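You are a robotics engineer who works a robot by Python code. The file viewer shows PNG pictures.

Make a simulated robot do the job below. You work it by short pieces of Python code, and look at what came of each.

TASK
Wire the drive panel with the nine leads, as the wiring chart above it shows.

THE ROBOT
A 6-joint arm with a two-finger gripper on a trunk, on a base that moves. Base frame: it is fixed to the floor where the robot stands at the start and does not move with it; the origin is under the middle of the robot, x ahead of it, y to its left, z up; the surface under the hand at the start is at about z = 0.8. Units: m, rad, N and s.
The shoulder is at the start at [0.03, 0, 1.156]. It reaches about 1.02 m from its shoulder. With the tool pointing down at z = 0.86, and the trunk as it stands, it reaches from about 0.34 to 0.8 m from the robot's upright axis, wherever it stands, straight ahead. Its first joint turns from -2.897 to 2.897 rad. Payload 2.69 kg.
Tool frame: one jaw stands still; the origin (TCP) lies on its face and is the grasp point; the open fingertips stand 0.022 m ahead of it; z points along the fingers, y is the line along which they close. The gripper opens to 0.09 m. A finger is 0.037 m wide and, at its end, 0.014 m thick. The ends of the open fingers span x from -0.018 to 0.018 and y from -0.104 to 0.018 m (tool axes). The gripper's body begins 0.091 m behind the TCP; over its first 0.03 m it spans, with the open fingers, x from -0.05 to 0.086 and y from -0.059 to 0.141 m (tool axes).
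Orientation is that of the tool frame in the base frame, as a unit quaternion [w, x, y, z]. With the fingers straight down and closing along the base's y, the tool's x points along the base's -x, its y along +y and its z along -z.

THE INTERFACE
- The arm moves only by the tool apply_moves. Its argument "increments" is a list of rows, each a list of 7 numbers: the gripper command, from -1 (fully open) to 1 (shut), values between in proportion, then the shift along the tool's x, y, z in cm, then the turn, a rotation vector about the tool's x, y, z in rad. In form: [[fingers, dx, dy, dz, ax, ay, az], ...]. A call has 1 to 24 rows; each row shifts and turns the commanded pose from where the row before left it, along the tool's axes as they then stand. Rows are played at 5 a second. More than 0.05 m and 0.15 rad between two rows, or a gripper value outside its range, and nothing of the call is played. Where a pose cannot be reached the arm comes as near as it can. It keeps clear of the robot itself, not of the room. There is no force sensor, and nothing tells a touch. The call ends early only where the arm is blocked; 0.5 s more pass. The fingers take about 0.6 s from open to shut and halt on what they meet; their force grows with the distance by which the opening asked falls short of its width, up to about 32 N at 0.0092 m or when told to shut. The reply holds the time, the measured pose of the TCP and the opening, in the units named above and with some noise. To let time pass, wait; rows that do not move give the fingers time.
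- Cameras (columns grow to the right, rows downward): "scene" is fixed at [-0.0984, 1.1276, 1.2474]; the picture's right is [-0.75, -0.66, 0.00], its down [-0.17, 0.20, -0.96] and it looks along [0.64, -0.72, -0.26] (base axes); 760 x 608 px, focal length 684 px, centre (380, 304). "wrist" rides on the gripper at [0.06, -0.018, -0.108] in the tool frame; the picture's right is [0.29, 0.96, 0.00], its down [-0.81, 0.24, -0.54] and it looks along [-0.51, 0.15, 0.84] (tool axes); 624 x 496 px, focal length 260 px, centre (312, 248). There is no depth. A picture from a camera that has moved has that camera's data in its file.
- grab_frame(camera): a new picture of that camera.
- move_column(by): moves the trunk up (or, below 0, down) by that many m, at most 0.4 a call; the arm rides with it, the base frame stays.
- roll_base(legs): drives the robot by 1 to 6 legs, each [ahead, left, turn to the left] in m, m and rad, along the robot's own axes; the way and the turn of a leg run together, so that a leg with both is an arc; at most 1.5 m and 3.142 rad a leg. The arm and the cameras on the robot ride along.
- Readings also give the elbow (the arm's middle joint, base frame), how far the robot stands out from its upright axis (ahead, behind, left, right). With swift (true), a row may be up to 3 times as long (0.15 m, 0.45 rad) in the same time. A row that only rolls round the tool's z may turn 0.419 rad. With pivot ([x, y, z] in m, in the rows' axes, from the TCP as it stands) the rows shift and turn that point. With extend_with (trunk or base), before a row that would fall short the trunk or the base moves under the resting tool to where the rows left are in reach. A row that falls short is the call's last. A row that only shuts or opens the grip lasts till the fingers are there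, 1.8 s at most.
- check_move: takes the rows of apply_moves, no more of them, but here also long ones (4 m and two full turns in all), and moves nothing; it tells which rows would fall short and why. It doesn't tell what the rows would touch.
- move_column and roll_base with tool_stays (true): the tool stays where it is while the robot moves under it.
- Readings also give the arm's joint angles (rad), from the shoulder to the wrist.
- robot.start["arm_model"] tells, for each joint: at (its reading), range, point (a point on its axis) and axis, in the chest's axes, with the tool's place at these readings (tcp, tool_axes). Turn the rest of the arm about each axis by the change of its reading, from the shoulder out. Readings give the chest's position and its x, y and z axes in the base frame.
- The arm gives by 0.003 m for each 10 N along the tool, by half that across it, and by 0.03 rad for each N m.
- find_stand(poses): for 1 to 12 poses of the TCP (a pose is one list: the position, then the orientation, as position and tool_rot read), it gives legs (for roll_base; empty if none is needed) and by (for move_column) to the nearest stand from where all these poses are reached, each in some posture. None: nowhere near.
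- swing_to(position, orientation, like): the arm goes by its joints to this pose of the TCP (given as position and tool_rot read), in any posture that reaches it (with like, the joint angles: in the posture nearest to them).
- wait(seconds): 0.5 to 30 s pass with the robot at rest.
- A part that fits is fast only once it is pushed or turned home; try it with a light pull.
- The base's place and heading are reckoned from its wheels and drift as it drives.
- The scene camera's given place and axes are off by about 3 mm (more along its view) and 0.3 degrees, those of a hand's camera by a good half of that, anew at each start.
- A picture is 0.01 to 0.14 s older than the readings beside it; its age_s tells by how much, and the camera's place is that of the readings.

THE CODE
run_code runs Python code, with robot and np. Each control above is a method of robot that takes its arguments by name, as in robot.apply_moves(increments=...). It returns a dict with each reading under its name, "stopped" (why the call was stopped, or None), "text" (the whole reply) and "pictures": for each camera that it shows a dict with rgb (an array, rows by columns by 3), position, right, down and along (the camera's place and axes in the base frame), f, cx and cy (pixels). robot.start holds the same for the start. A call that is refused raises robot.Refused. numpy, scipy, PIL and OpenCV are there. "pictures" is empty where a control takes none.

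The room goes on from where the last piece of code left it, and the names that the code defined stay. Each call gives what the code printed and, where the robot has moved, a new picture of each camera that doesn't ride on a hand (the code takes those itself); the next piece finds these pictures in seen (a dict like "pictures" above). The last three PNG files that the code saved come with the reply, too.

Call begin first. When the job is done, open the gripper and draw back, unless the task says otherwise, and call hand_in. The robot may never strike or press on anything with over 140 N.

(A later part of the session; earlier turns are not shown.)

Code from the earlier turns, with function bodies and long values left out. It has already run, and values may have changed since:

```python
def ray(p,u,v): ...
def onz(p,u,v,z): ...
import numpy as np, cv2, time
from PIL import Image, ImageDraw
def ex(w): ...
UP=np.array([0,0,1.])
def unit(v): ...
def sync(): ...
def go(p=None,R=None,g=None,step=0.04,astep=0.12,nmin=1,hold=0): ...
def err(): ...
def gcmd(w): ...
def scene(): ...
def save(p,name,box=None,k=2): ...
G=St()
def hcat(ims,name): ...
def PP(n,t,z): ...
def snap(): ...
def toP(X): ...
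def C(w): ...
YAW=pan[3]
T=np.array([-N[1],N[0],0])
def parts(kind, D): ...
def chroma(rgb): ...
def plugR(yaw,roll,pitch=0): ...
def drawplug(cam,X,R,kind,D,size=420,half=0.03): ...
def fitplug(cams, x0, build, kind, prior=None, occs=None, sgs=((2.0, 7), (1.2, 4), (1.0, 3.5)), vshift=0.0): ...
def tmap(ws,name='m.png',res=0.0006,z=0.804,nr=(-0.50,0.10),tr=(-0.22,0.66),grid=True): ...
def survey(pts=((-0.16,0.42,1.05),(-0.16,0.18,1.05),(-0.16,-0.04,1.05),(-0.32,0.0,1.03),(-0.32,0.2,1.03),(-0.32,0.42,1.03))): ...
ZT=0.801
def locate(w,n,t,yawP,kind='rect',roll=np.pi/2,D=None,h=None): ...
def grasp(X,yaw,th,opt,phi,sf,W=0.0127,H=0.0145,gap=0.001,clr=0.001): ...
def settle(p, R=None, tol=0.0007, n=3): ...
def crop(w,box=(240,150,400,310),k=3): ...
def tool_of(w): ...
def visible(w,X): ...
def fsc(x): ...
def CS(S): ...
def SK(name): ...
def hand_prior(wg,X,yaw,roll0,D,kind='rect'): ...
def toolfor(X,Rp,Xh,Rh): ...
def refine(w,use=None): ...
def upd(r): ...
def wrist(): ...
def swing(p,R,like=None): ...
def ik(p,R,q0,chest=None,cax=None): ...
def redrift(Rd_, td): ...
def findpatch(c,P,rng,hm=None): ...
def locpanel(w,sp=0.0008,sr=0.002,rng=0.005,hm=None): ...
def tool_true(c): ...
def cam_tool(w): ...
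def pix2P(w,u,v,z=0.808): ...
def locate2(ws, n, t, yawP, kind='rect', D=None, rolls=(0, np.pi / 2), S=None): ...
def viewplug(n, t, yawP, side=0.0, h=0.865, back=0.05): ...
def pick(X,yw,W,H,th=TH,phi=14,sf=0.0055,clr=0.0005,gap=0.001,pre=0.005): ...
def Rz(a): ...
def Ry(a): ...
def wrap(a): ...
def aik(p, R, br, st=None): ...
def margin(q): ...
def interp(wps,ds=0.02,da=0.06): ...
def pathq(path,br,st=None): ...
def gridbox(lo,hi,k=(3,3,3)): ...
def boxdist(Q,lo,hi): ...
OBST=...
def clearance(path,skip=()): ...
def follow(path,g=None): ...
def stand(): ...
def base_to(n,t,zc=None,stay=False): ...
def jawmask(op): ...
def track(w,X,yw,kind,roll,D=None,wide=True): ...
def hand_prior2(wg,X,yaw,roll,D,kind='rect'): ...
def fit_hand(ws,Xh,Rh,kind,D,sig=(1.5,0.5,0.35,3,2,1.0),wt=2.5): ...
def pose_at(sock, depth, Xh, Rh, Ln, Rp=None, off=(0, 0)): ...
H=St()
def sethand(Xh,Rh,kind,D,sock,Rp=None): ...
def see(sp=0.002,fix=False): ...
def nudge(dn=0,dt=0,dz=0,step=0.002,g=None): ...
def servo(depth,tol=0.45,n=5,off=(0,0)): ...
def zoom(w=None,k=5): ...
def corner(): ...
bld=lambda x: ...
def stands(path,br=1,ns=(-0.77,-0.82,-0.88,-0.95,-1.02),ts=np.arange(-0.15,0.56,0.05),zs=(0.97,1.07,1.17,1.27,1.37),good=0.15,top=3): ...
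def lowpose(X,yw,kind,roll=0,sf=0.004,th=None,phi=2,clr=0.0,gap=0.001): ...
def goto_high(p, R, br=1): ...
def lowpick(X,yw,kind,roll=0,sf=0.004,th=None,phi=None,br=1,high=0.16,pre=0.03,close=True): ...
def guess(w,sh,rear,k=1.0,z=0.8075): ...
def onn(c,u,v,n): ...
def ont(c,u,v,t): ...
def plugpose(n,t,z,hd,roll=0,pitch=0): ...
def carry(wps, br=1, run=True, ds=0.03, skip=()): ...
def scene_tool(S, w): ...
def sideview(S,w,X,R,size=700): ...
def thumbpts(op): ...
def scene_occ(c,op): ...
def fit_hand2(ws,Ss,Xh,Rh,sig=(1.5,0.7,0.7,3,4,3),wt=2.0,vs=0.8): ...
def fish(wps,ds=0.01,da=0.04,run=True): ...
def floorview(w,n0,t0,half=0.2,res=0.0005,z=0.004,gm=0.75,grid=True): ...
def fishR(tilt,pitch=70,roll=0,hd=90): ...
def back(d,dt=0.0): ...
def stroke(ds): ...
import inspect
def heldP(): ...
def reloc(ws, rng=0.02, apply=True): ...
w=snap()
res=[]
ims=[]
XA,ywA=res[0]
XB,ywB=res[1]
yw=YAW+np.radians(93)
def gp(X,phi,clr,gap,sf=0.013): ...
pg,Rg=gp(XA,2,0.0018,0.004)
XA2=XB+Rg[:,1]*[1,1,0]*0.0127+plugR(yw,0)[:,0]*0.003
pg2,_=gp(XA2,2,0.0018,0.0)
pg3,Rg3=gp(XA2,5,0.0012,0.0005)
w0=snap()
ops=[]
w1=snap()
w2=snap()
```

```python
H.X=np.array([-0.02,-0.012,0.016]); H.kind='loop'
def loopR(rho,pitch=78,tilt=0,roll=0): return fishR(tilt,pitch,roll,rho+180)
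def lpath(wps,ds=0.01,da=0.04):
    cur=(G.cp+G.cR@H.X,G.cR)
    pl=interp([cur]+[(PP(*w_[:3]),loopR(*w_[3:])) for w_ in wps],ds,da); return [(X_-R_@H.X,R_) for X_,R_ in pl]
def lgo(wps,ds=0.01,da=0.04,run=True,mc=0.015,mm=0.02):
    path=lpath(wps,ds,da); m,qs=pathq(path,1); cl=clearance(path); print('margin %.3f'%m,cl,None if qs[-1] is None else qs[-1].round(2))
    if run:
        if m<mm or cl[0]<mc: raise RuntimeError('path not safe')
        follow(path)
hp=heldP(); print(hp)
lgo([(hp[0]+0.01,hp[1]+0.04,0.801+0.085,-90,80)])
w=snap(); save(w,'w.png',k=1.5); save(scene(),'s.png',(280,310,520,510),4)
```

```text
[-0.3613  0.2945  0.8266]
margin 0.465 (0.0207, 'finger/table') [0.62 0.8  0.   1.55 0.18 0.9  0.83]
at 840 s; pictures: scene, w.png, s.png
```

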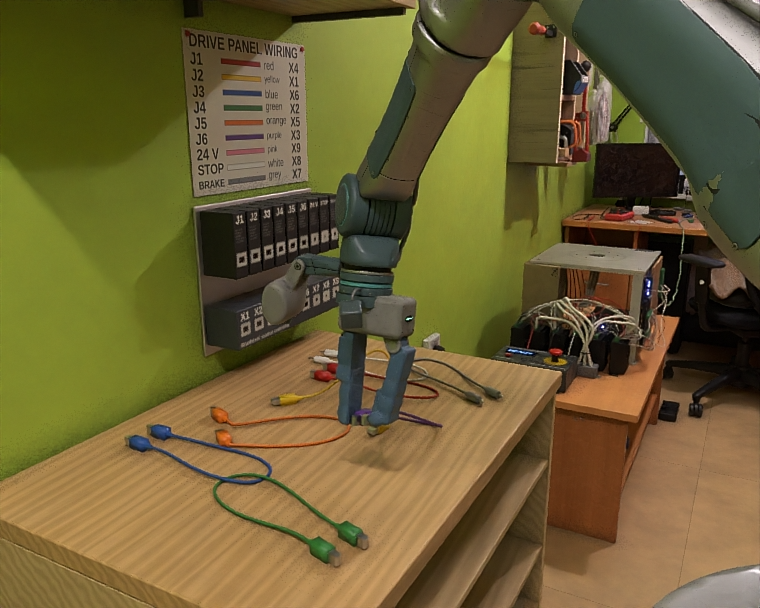

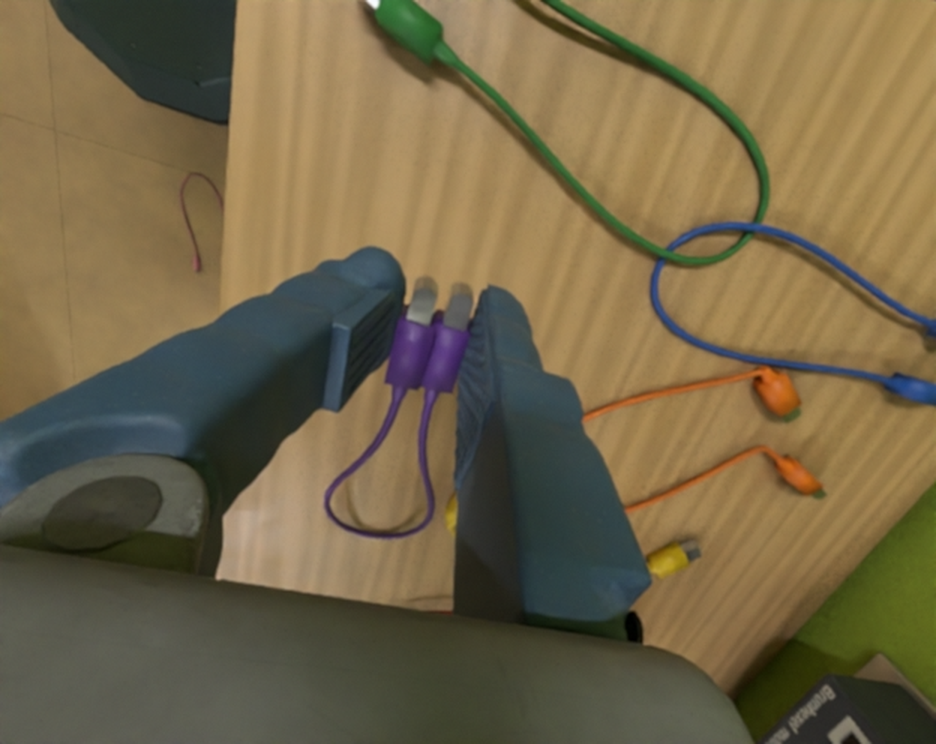

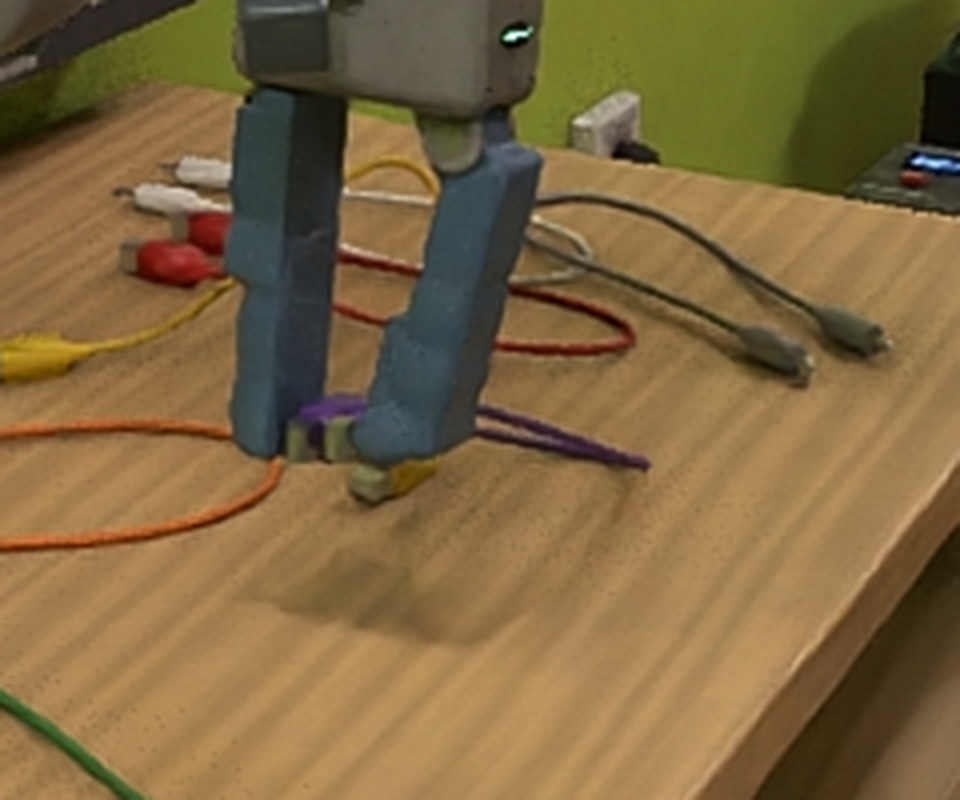

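```python
S=scene(); cs=CS(S); cw=C(w)
r1=ray(cs,280+648/4,310+465/4); r2=ray(cs,280+480/4,310+420/4); nrm=unit(np.cross(r1,r2))
def onplane(c,u,v,P0,nrm): d=ray(c,u,v); return c['position']+d*((P0-c['position'])@nrm)/(d@nrm)
tp,tR=tool_of(w)
for uv in ((385,537),(328,500),(432,500),(395,400),(430,400),(370,450),(422,450)):
    X=onplane(cw,uv[0]/1.5,uv[1]/1.5,cs['position'],nrm); print(uv,toP(X).round(3),'h %.3f'%(X[2]-ZT),(tR.T@(X-tp)).round(3),toP(onz(cw,uv[0]/1.5,uv[1]/1.5,ZT+0.002)).round(3))
print(heldP())
```

```text
Traceback (most recent call last):
  File "code114", line 6, in <module>
    X=onplane(cw,uv[0]/1.5,uv[1]/1.5,cs['position'],nrm); print(uv,toP(X).round(3),'h %.3f'%(X[2]-ZT),(tR.T@(X-tp)).round(3),toP(onz(cw,uv[0]/1.5,uv[1]/1.5,ZT+0.002)).round(3))
  File "code114", line 3, in onplane
    def onplane(c,u,v,P0,nrm): d=ray(c,u,v); return c['position']+d*((P0-c['position'])@nrm)/(d@nrm)
                                                                     ~~~~~~~~~~~~~~~~~~^~~~
ValueError: matmul: Input operand 1 has a mismatch in its core dimension 0, with gufunc signature (n?,k),(k,m?)->(n?,m?) (size 2 is different from 3)
at 842 s; pictures: none, as the robot has not moved
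```

```python
def rd(c,u,v): return unit(c['along']+c['right']*(u-c['cx'])/c['f']+c['down']*(v-c['cy'])/c['f'])
r1=rd(cs,280+648/4,310+465/4); r2=rd(cs,280+480/4,310+420/4); nrm=unit(np.cross(r1,r2))
def onplane(c,u,v,P0,nrm): d=rd(c,u,v); return c['position']+d*((P0-c['position'])@nrm)/(d@nrm)
for uv in ((385,537),(328,500),(432,500),(395,400),(430,400),(370,450),(422,450)):
    X=onplane(cw,uv[0]/1.5,uv[1]/1.5,cs['position'],nrm); print(uv,toP(X).round(3),'h %.3f'%(X[2]-ZT),(tR.T@(X-tp)).round(3),toP(onz(cw,uv[0]/1.5,uv[1]/1.5,ZT+0.002)).round(3))
print(heldP())
ims=[crop(w,(200,230,320,380),4)]; ss=[Image.fromarray(S['rgb'][380:480,340:480]).resize((560,400),Image.LANCZOS)]
hp=heldP()
for pt in (70,60):
    lgo([(hp[0],hp[1],hp[2],-90,pt)]); w=snap(); S=scene(); ims.append(crop(w,(200,230,320,380),4)); ss.append(Image.fromarray(S['rgb'][380:480,340:480]).resize((560,400),Image.LANCZOS))
hcat(ims,'w.png'); hcat(ss,'s.png')
```

```text
(385, 537) [-0.34   0.166  0.81 ] h 0.009 [-0.199 -0.004  0.062] [-0.34   0.159  0.803]
(328, 500) [-0.382  0.21   0.832] h 0.031 [-0.151 -0.045  0.048] [-0.386  0.183  0.803]
(432, 500) [-0.324  0.242  0.852] h 0.051 [-0.116  0.013  0.034] [-0.315  0.201  0.803]
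(395, 400) [-0.358  0.32   0.892] h 0.091 [-0.033 -0.02   0.008] [-0.358  0.273  0.803]
(430, 400) [-0.345  0.325  0.895] h 0.094 [-0.027 -0.007  0.006] [-0.336  0.279  0.803]
(370, 450) [-0.363  0.279  0.87 ] h 0.069 [-0.076 -0.026  0.023] [-0.366  0.232  0.803]
(422, 450) [-0.34   0.29   0.877] h 0.076 [-0.065 -0.003  0.018] [-0.332  0.24   0.803]
[-0.3513  0.3345  0.886 ]
margin 0.798 (0.0794, 'finger/table') [0.67 0.87 0.   1.44 0.31 1.08 0.71]
margin 0.743 (0.08, 'finger/table') [0.72 0.95 0.   1.32 0.4  1.26 0.65]
at 849 s; pictures: scene, w.png, s.png
```

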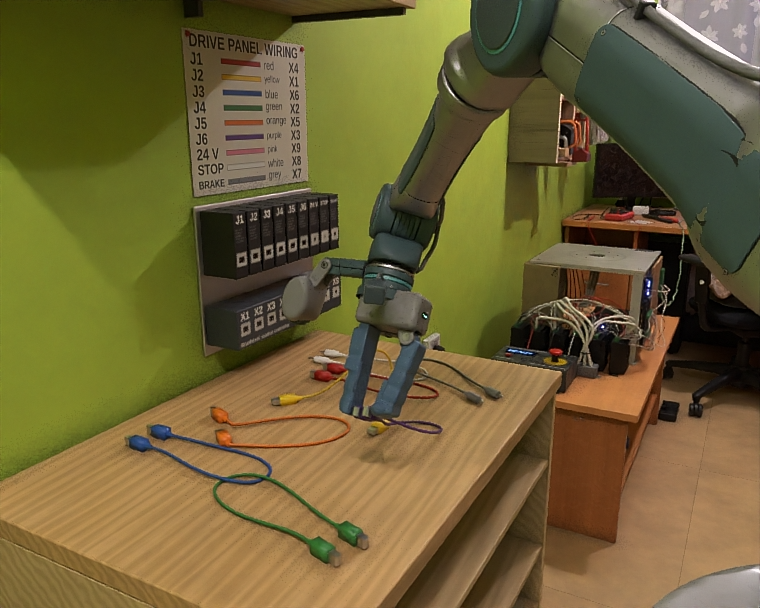

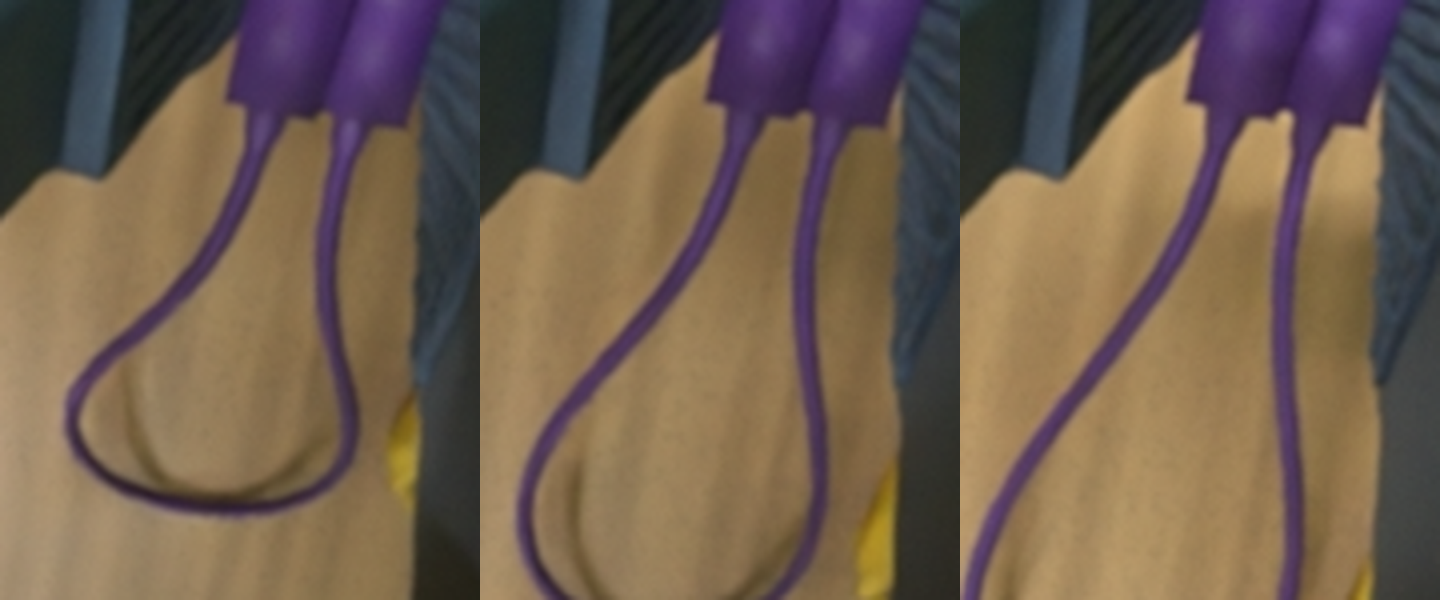

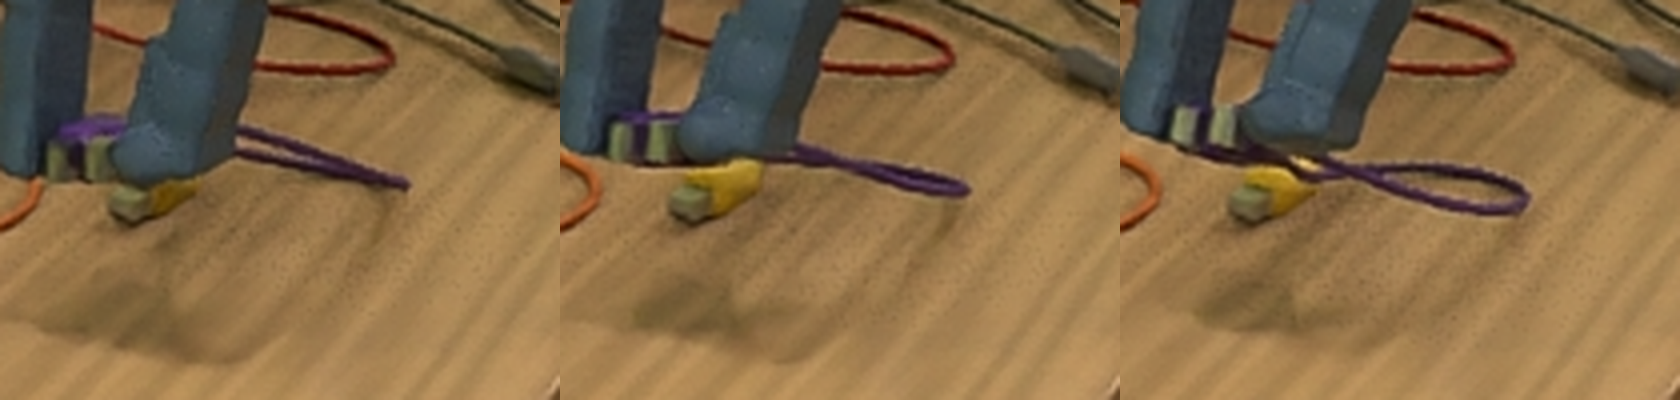

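```python
lgo([(hp[0],hp[1]-0.02,0.98,-90,60),(hp[0]-0.03,hp[1],1.08,-70,55)],ds=0.02,da=0.06)
w=snap(); save(w,'w.png',k=1.2); print(G.open)
back(0.54,0.0); print(stand(),heldP())
back(0.0,-0.53); print(stand(),heldP(),G.open)
```

```text
margin 0.227 (0.0808, 'finger/table') [0.71 0.78 0.   1.12 0.29 1.78 0.48]
0.0241
[-1.4056  0.6681  1.1231] [-0.9208  0.3329  1.0799]
[-1.4038  0.1403  1.1214] [-0.9226 -0.1946  1.0796] 0.0241
at 876 s; pictures: scene, w.png
```

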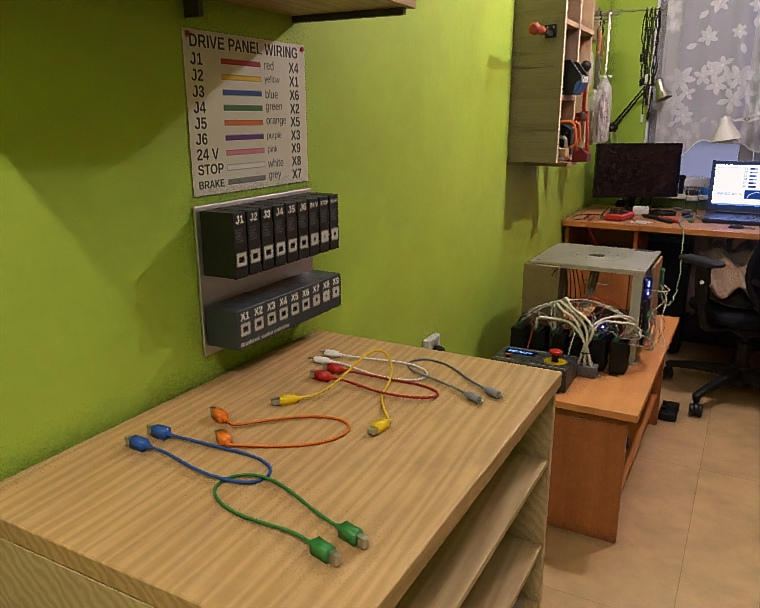

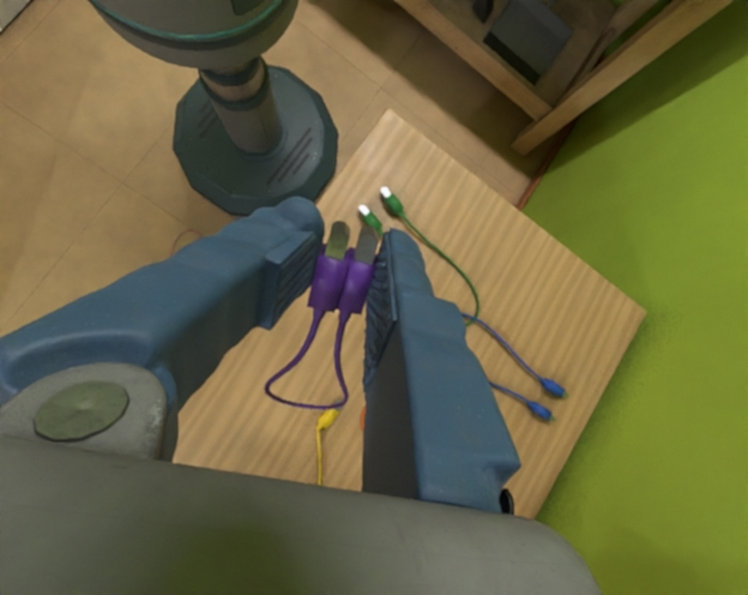

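```python
lgo([(-0.92,-0.08,0.9,-20,60),(-0.93,-0.03,0.7,20,60)],ds=0.03,da=0.07)
upd(robot.move_column(by=-0.19)); sync(); print(stand(),heldP())
lgo([(-0.95,-0.0,0.30,40,65)],ds=0.02,da=0.06)
w=snap(); save(w,'w.png',k=1.5); floorview(w,-0.85,0.15,0.2,0.0005).save('f.png')
```

```text
margin 0.230 (0.3212, 'wrist/table') [ 0.21  1.12  0.    1.64 -0.36  0.87 -0.26]
[-1.4046  0.1418  0.9313] [-0.9282 -0.0317  0.5123]
margin 0.428 (0.2792, 'finger/pink') [ 0.14  1.54  0.    1.47 -0.68  0.53 -0.19]
at 891 s; pictures: scene, w.png, f.png
```

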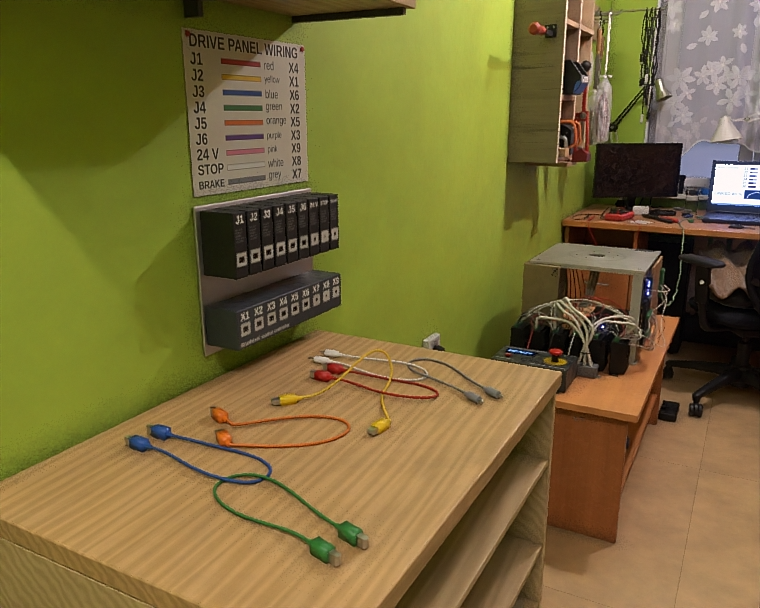

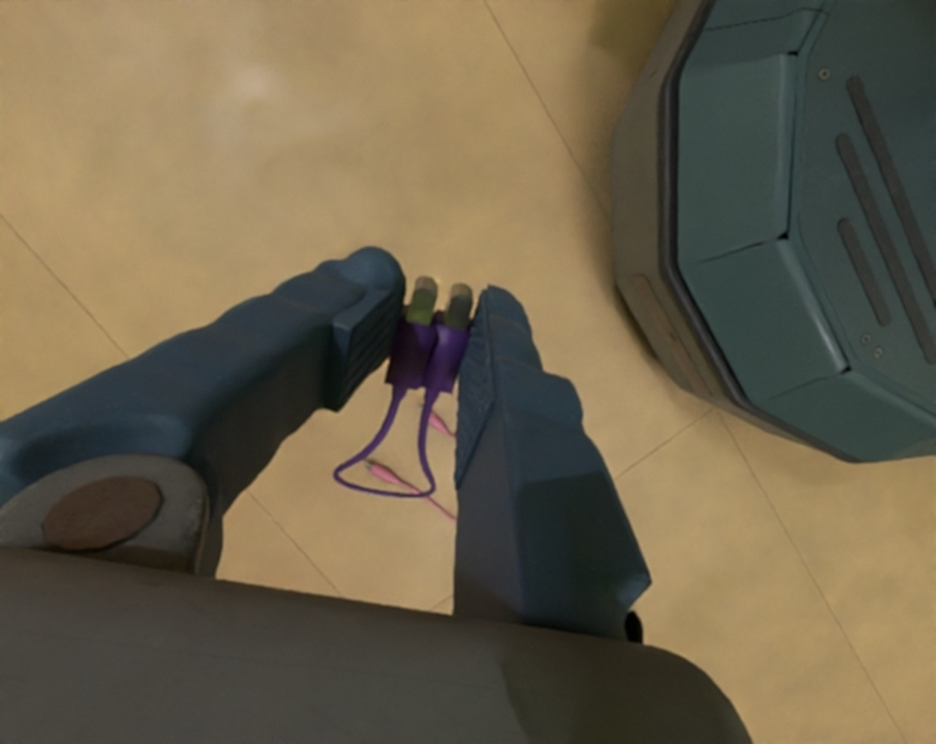

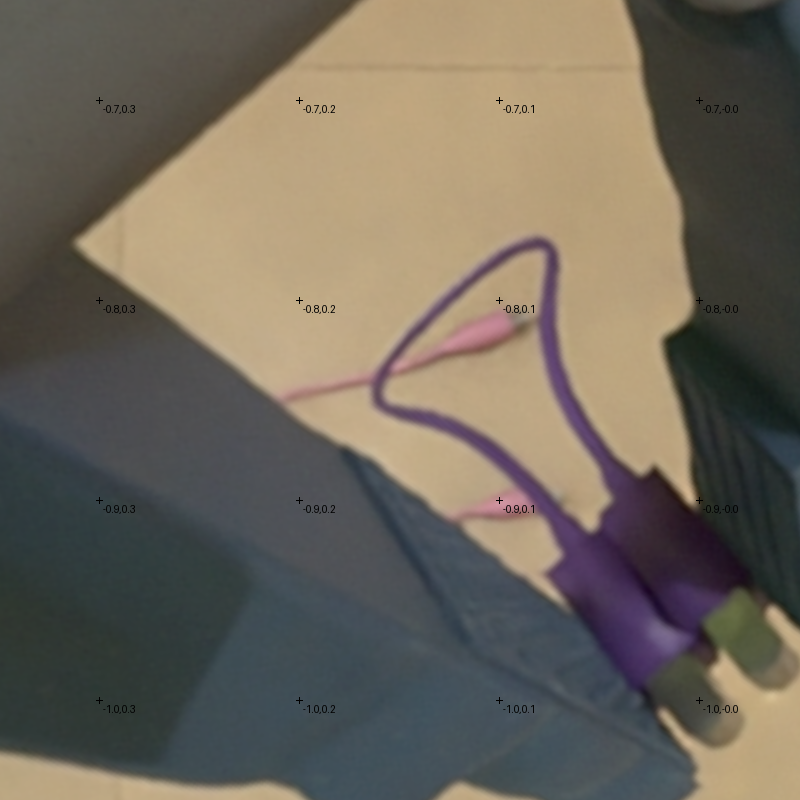

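```python
OBST.pop('pink',None)
def zmin(n,t,rho,pitch,tilt=0,q2=2.015):
    R=loopR(rho,pitch,tilt)
    for z in np.arange(0.07,0.4,0.001):
        q=aik(PP(n,t,z)-R@H.X,R,1)
        if q is not None and q[1]<=q2: return round(float(z),3),q.round(2)
for pt in (65,70,75,80,90): print(pt,zmin(-0.998,0.05,28,pt))
def lview(w,k=3.2): return crop(w,(205,245,325,405),k)
ims=[]
for wp in ((-0.975,0.063,0.17,28,68),(-0.985,0.057,0.13,28,72),(-1.0,0.049,0.10,28,75)):
    lgo([wp]); w=snap(); ims.append(lview(w))
hcat(ims,'w.png'); floorview(w,-0.85,0.12,0.1,0.00025).save('f.png')
```

```text
65 (0.121, array([ 0.08,  2.01,  0.  ,  0.95, -0.43,  0.59, -0.17]))
70 (0.11, array([ 0.1 ,  2.01,  0.  ,  1.  , -0.45,  0.46, -0.16]))
75 (0.101, array([ 0.13,  2.01,  0.  ,  1.05, -0.49,  0.33, -0.14]))
80 (0.095, array([ 0.16,  2.01,  0.  ,  1.09, -0.57,  0.2 , -0.1 ]))
90 (0.091, array([0.24, 2.01, 0.  , 1.18, 3.14, 0.06, 2.41]))
margin 0.204 (0.1652, 'finger/floor') [ 0.06  1.86  0.    1.16 -0.43  0.5  -0.14]
margin 0.114 (0.1249, 'finger/floor') [ 0.1   1.95  0.    1.09 -0.46  0.4  -0.15]
margin 0.044 (0.0947, 'finger/floor') [ 0.14  2.02  0.    1.05 -0.5   0.33 -0.14]
at 901 s; pictures: scene, w.png, f.png
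```

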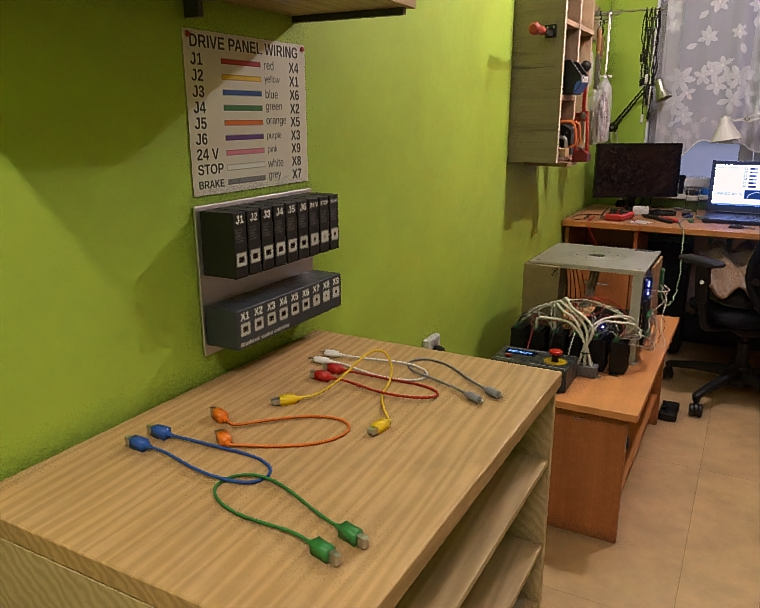

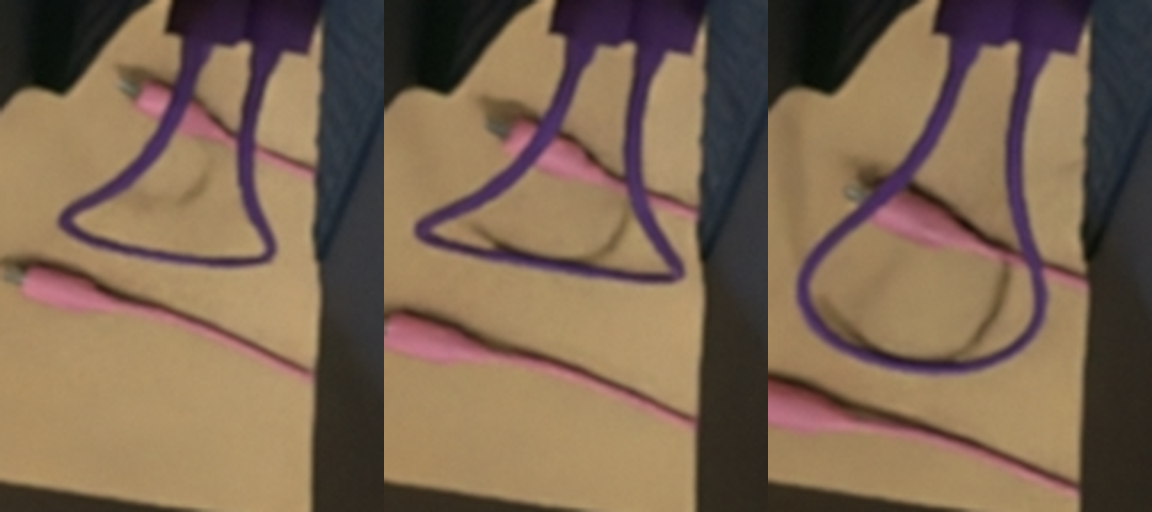

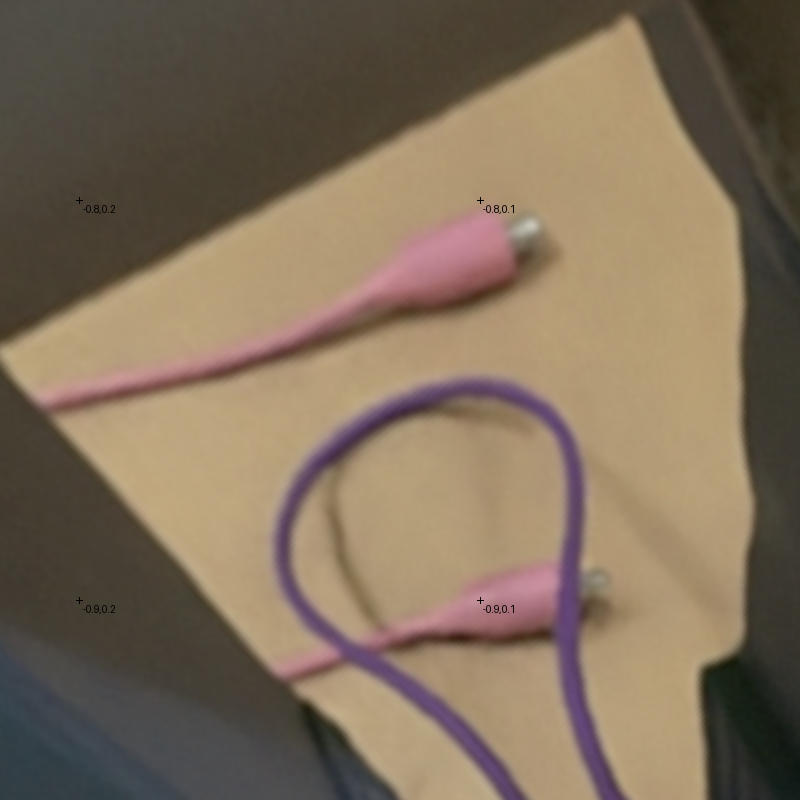

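```python
LS=dict(n=-1.0,t=0.049,z=0.10,rho=28,pt=75)
def lmove(f=0,l=0,drho=0,dpt=0,dz=0,ds=0.003,about=0.17):
    # f: ahead, l: to the left of the ramp; drho turns about the ramp's tip
    r=np.radians(LS['rho']); a=np.array([np.cos(r),np.sin(r)]); lf=np.array([-a[1],a[0]])
    tip=np.array([LS['n'],LS['t']])+a*(about+f)+lf*l; rho=LS['rho']+drho; r=np.radians(rho); root=tip-about*np.array([np.cos(r),np.sin(r)])
    pt=LS['pt']+dpt; z=zmin(root[0],root[1],rho,pt)[0]+dz
    lgo([(root[0],root[1],z,rho,pt)],ds=ds,da=0.02); LS.update(n=root[0],t=root[1],z=z,rho=rho,pt=pt)
    return snap()
ims=[];fs=[]
for f in (0.018,0.010,0.010):
    w=lmove(f); ims.append(lview(w)); fs.append(floorview(w,-0.835,0.13,0.06,0.00025,grid=False))
hcat(ims,'w.png'); hcat(fs,'f.png')
```

```text
margin 0.044 (0.0947, 'finger/floor') [ 0.11  2.01  0.    1.01 -0.43  0.36 -0.18]
margin 0.047 (0.0987, 'finger/floor') [ 0.1   2.01  0.    0.99 -0.4   0.38 -0.21]
margin 0.046 (0.1007, 'finger/floor') [ 0.09  2.01  0.    0.97 -0.37  0.4  -0.22]
at 909 s; pictures: scene, w.png, f.png
```

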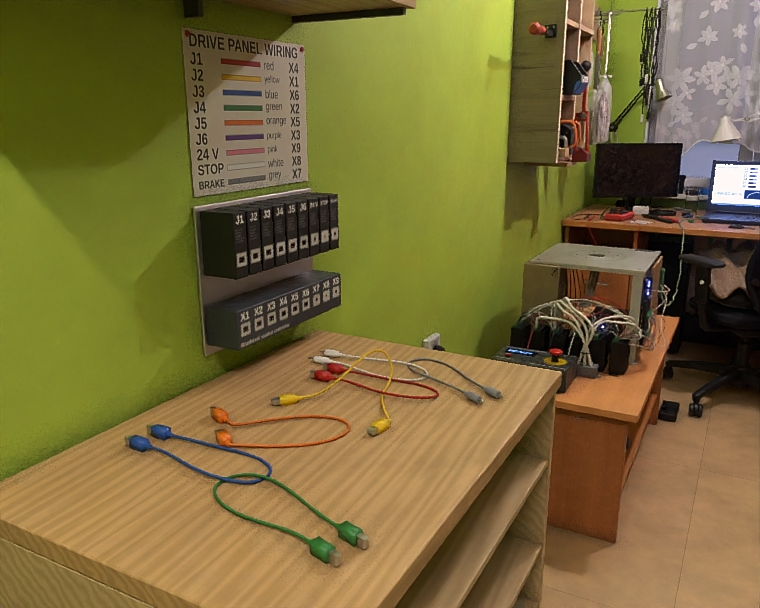

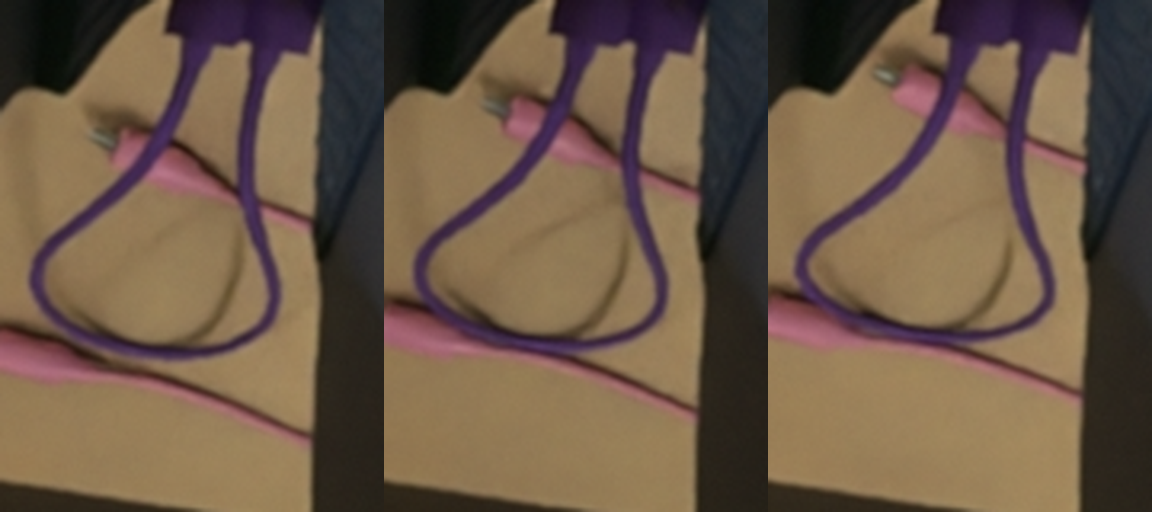

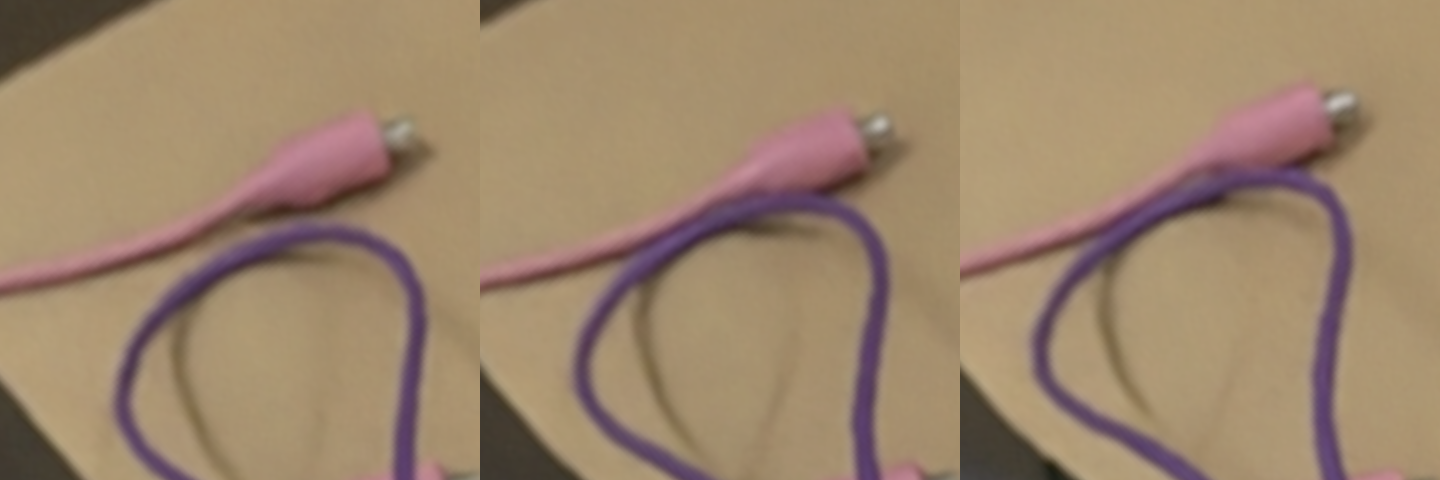

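```python
ims=[];fs=[]
for f,l in ((-0.022,0.016),(0.022,0),(0.012,0)):
    w=lmove(f,l); ims.append(lview(w)); fs.append(floorview(w,-0.83,0.14,0.06,0.00025,grid=False))
hcat(ims,'w.png'); hcat(fs,'f.png')
```

```text
margin 0.046 (0.0967, 'finger/floor') [ 0.08  2.01  0.    1.04 -0.45  0.34 -0.14]
margin 0.047 (0.0967, 'finger/floor') [ 0.06  2.01  0.    0.99 -0.37  0.38 -0.19]
margin 0.045 (0.1007, 'finger/floor') [ 0.04  2.01  0.    0.96 -0.34  0.41 -0.21]
at 919 s; pictures: scene, w.png, f.png
```

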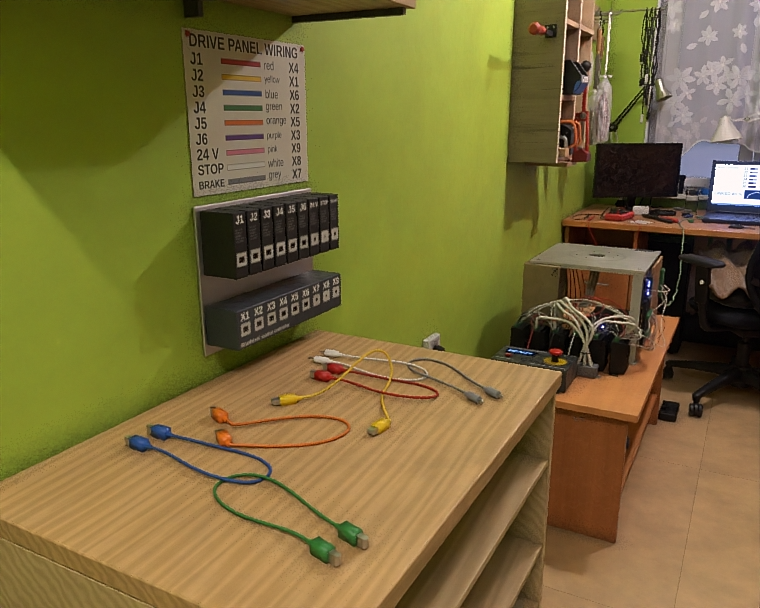

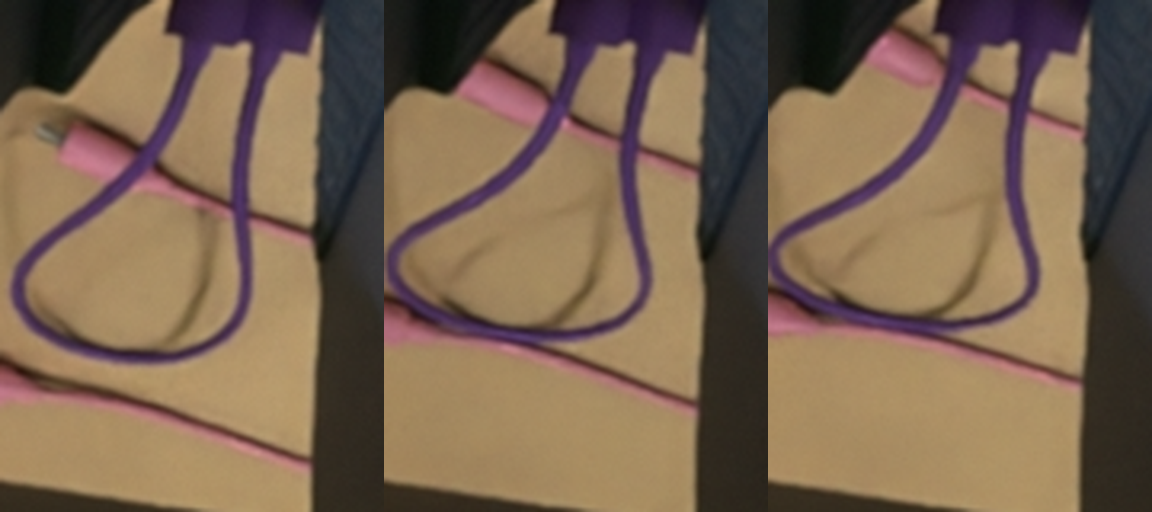

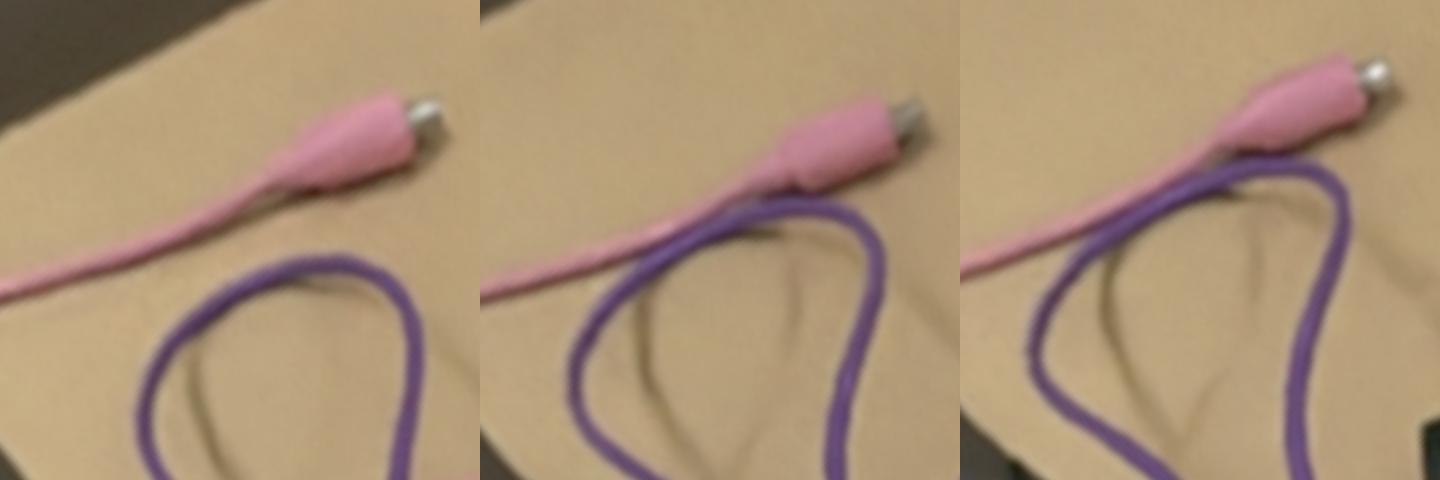

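```python
w=lmove(-0.045,0.0,dz=0.008)
base_to(-1.325,0.14,stay=True); print(stand(),heldP())
w=lmove(0,0); ims=[lview(w)]; fs=[floorview(w,-0.81,0.14,0.08,0.00033,grid=False)]
def jab(f,l=0,n=2,swift=False):
    r=np.radians(LS['rho']); a=np.array([np.cos(r),np.sin(r)]); lf=np.array([-a[1],a[0]])
    root=np.array([LS['n'],LS['t']])+a*f+lf*l; z=zmin(root[0],root[1],LS['rho'],LS['pt'])[0]
    d=G.cR.T@(PP(root[0],root[1],z)-(G.cp+G.cR@H.X))*100/n
    rows=[[G.g]+[float(v) for v in d]+[0,0,0]]*n
    r_=upd(robot.apply_moves(increments=rows,swift=True) if swift else robot.apply_moves(increments=rows))
    if r_['stopped']: print(r_['text']); sync()
    else: G.cp=G.cp+G.cR@d*n/100
    LS.update(n=root[0],t=root[1],z=z); return snap()
w=jab(0.09,0.0,2); ims.append(lview(w)); fs.append(floorview(w,-0.81,0.14,0.08,0.00033,grid=False)); print(LS,err())
hcat(ims,'w.png'); hcat(fs,'f.png')
```

```text
margin 0.045 (0.1027, 'finger/floor') [ 0.1   1.99  0.    1.1  -0.51  0.3  -0.09]
[-1.3245  0.1397  0.9303] [-1.0031  0.0655  0.108 ]
margin 0.046 (0.0887, 'finger/floor') [ 0.12  2.01  0.    1.28 -1.18  0.16  0.58]
{'n': np.float64(-0.9236315236829763), 't': np.float64(0.10772695995040246), 'z': 0.099, 'rho': 28, 'pt': 75} meas-cmd mm [0.7 0.4 8.9] mrad [-1.2  2.6 -2.6]
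at 932 s; pictures: scene, w.png, f.png
```

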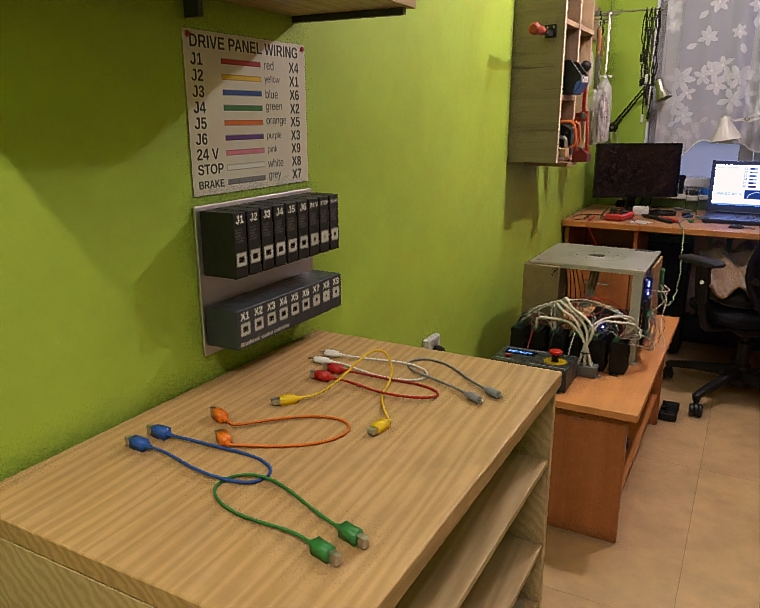

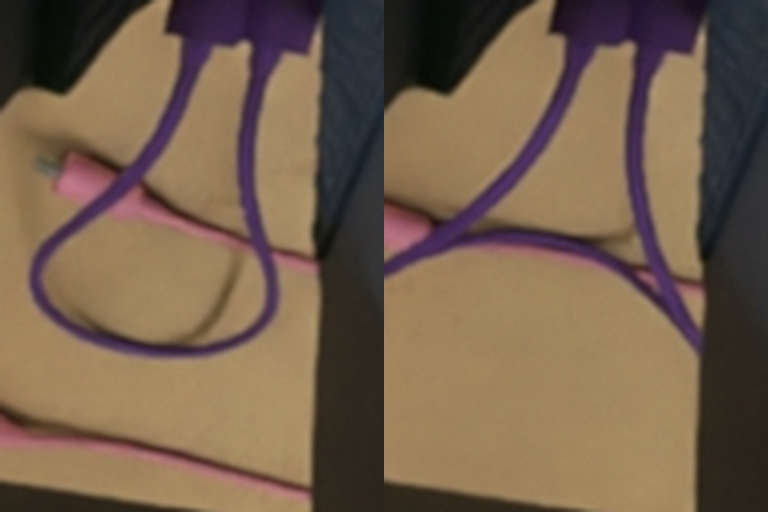

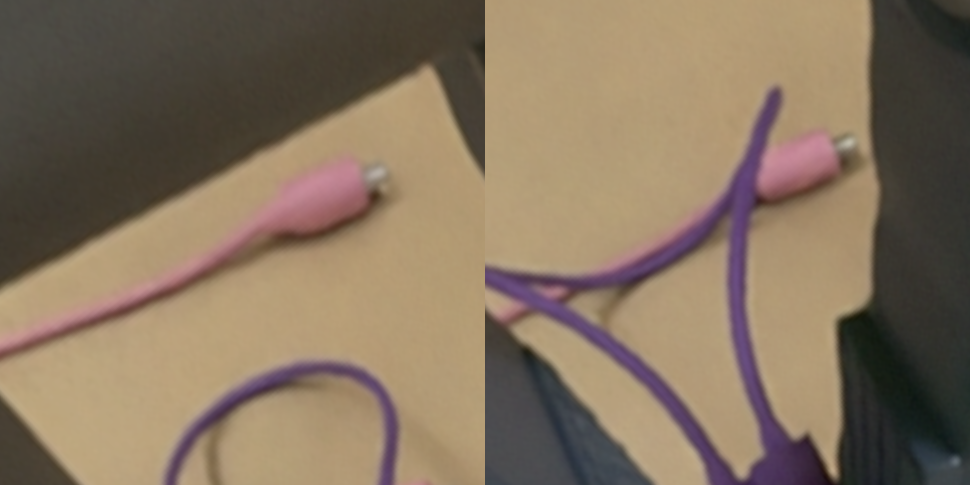

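```python
print(G.r['text'][:700]); print(G.q,G.chest[2])
sync(); hp=heldP(); print(hp); LS.update(n=hp[0],t=hp[1],z=hp[2])
ims=[];fs=[]
for f in (-0.05,-0.04):
    w=lmove(f,0,dz=0.006,ds=0.006); ims.append(lview(w)); fs.append(floorview(w,-0.81,0.14,0.08,0.00033,grid=False)); print(err(),G.chest[2])
hcat(ims,'w.png'); hcat(fs,'f.png')
```

```text
clock: 931.8
position: [-0.0937, 0.1933, 0.1285]
tool_rot: [-0.124, -0.341, 0.931, -0.045]
opening: 0.0244
joint angles: [-0.012, 1.983, 0.0, 1.124, -0.429, 0.295, -0.056]
elbow: [-0.1004, 0.2183, 0.7352]
joints allow a turn about the tool's z of: [2.967, -2.967]
trunk travel left (down, up): [0.0, 0.54]
robot x, y, heading: [-0.4767, 0.1388, 0.209]
stands out: [0.499, 0.27, 0.27, 0.27]
chest position: [-0.4738, 0.1392, 0.9303]
chest axes: [[0.9789, 0.2044, -0.0032], [-0.2044, 0.9789, -0.0001], [0.0031, 0.0007, 1.0]]
[-0.012  1.983  0.     1.124 -0.429  0.295 -0.056] 0.9303
[-0.9229  0.1079  0.1078]
margin 0.064 (0.0947, 'finger/floor') [ 0.05  2.    0.    1.21 -0.73  0.2   0.19]
meas-cmd mm [-1.4  0.8 -0.7] mrad [ 1.1  1.3 -4.6] 0.9304
margin 0.059 (0.0947, 'finger/floor') [ 0.11  2.    0.    1.3  -1.21  0.16  0.61]
meas-cmd mm [ 9.1  9.2 -0.4] mrad [ 1.1  1.3 -4.6] 0.9304
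at 939 s; pictures: scene, w.png, f.png
```

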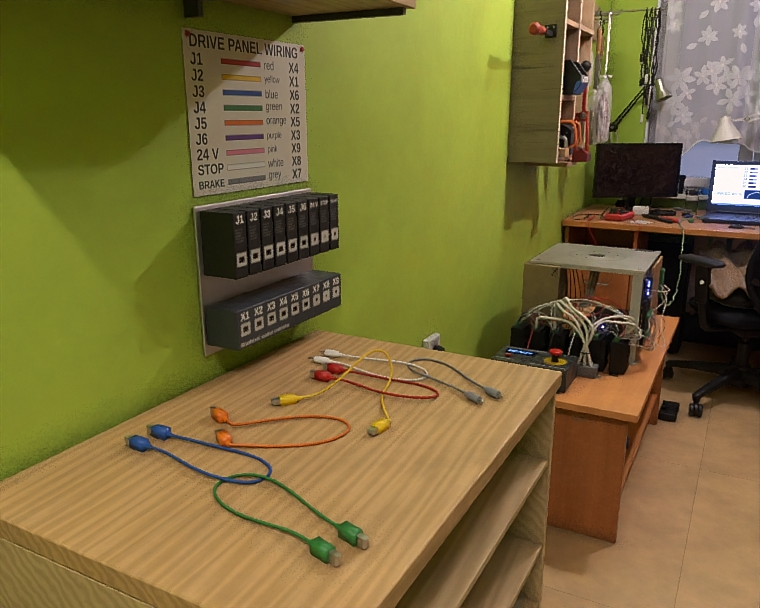

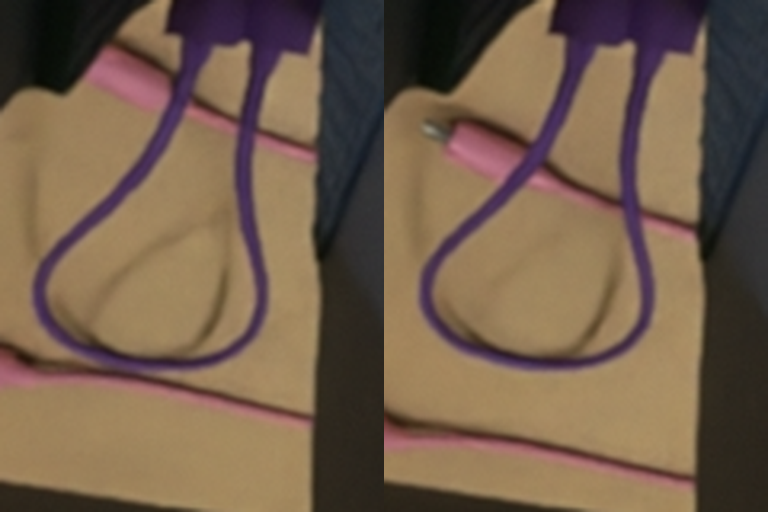

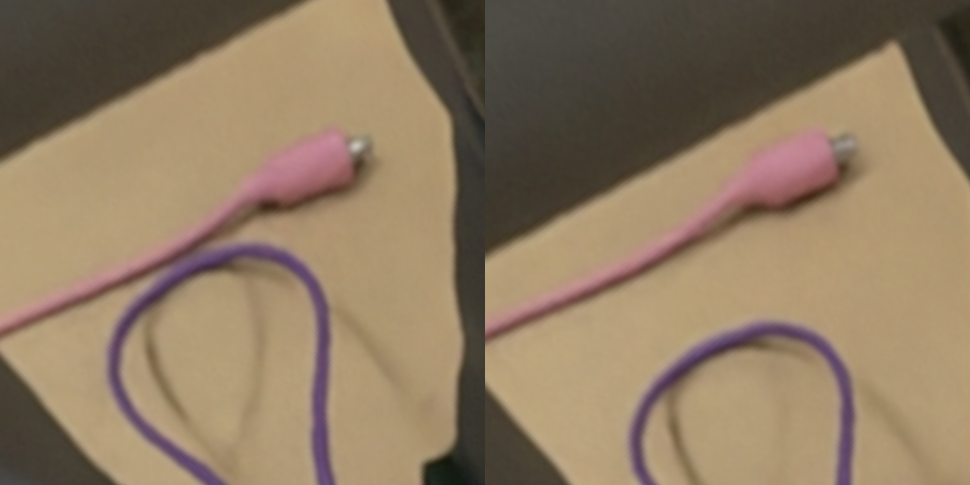

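```python
src='''
def play(rows,tol=0.0035):
    r=None
    for i in range(0,len(rows),24):
        ch=rows[i:i+24]
        r=upd(robot.apply_moves(increments=ch))
        for row in ch:
            G.cp=G.cp+G.cR@np.array(row[1:4])/100; G.cR=G.cR@ex(row[4:7]); G.g=row[0]
        if r['stopped']:
            print('STOPPED',r['stopped'],r['text'][:400]); sync(); raise RuntimeError('stopped')
        if np.linalg.norm(G.p-G.cp)>0.007 and not getattr(G,'push',False):
            print('OFF',err(),r['text'][:300]); sync(); raise RuntimeError('off course')
    return r
'''
exec(src); open('lib6.py','a').write(src)
sync(); hp=heldP(); print(hp)
lgo([(-0.97,0.04,0.16,28,70),(-0.93,-0.03,0.52,20,60)],ds=0.02,da=0.06); print(err())
upd(robot.move_column(by=0.19)); sync()
lgo([(-0.86,-0.08,0.9,-20,60),(-0.84,-0.16,1.08,-70,55)],ds=0.03,da=0.07)
back(0,0.53); print(stand(),heldP()); back(-0.46,0); print(stand(),heldP(),G.open)
w=snap(); save(w,'w.png',k=1.2)
```

```text
[-0.9915  0.0724  0.0995]
margin 0.062 (0.0943, 'finger/floor') [ 0.24  1.02  0.    1.91 -0.45  0.7  -0.18]
meas-cmd mm [-1.7 -0.4  1.3] mrad [-0.8 -3.   8.4]
margin 0.279 (0.3196, 'wrist/table') [0.67 0.72 0.   1.22 0.3  1.73 0.5 ]
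[-1.3237  0.6603  1.1207] [-0.8385  0.3605  1.0793]
[-0.8641  0.6651  1.1211] [-0.3789  0.3665  1.0804] 0.0239
at 978 s; pictures: scene, w.png
```

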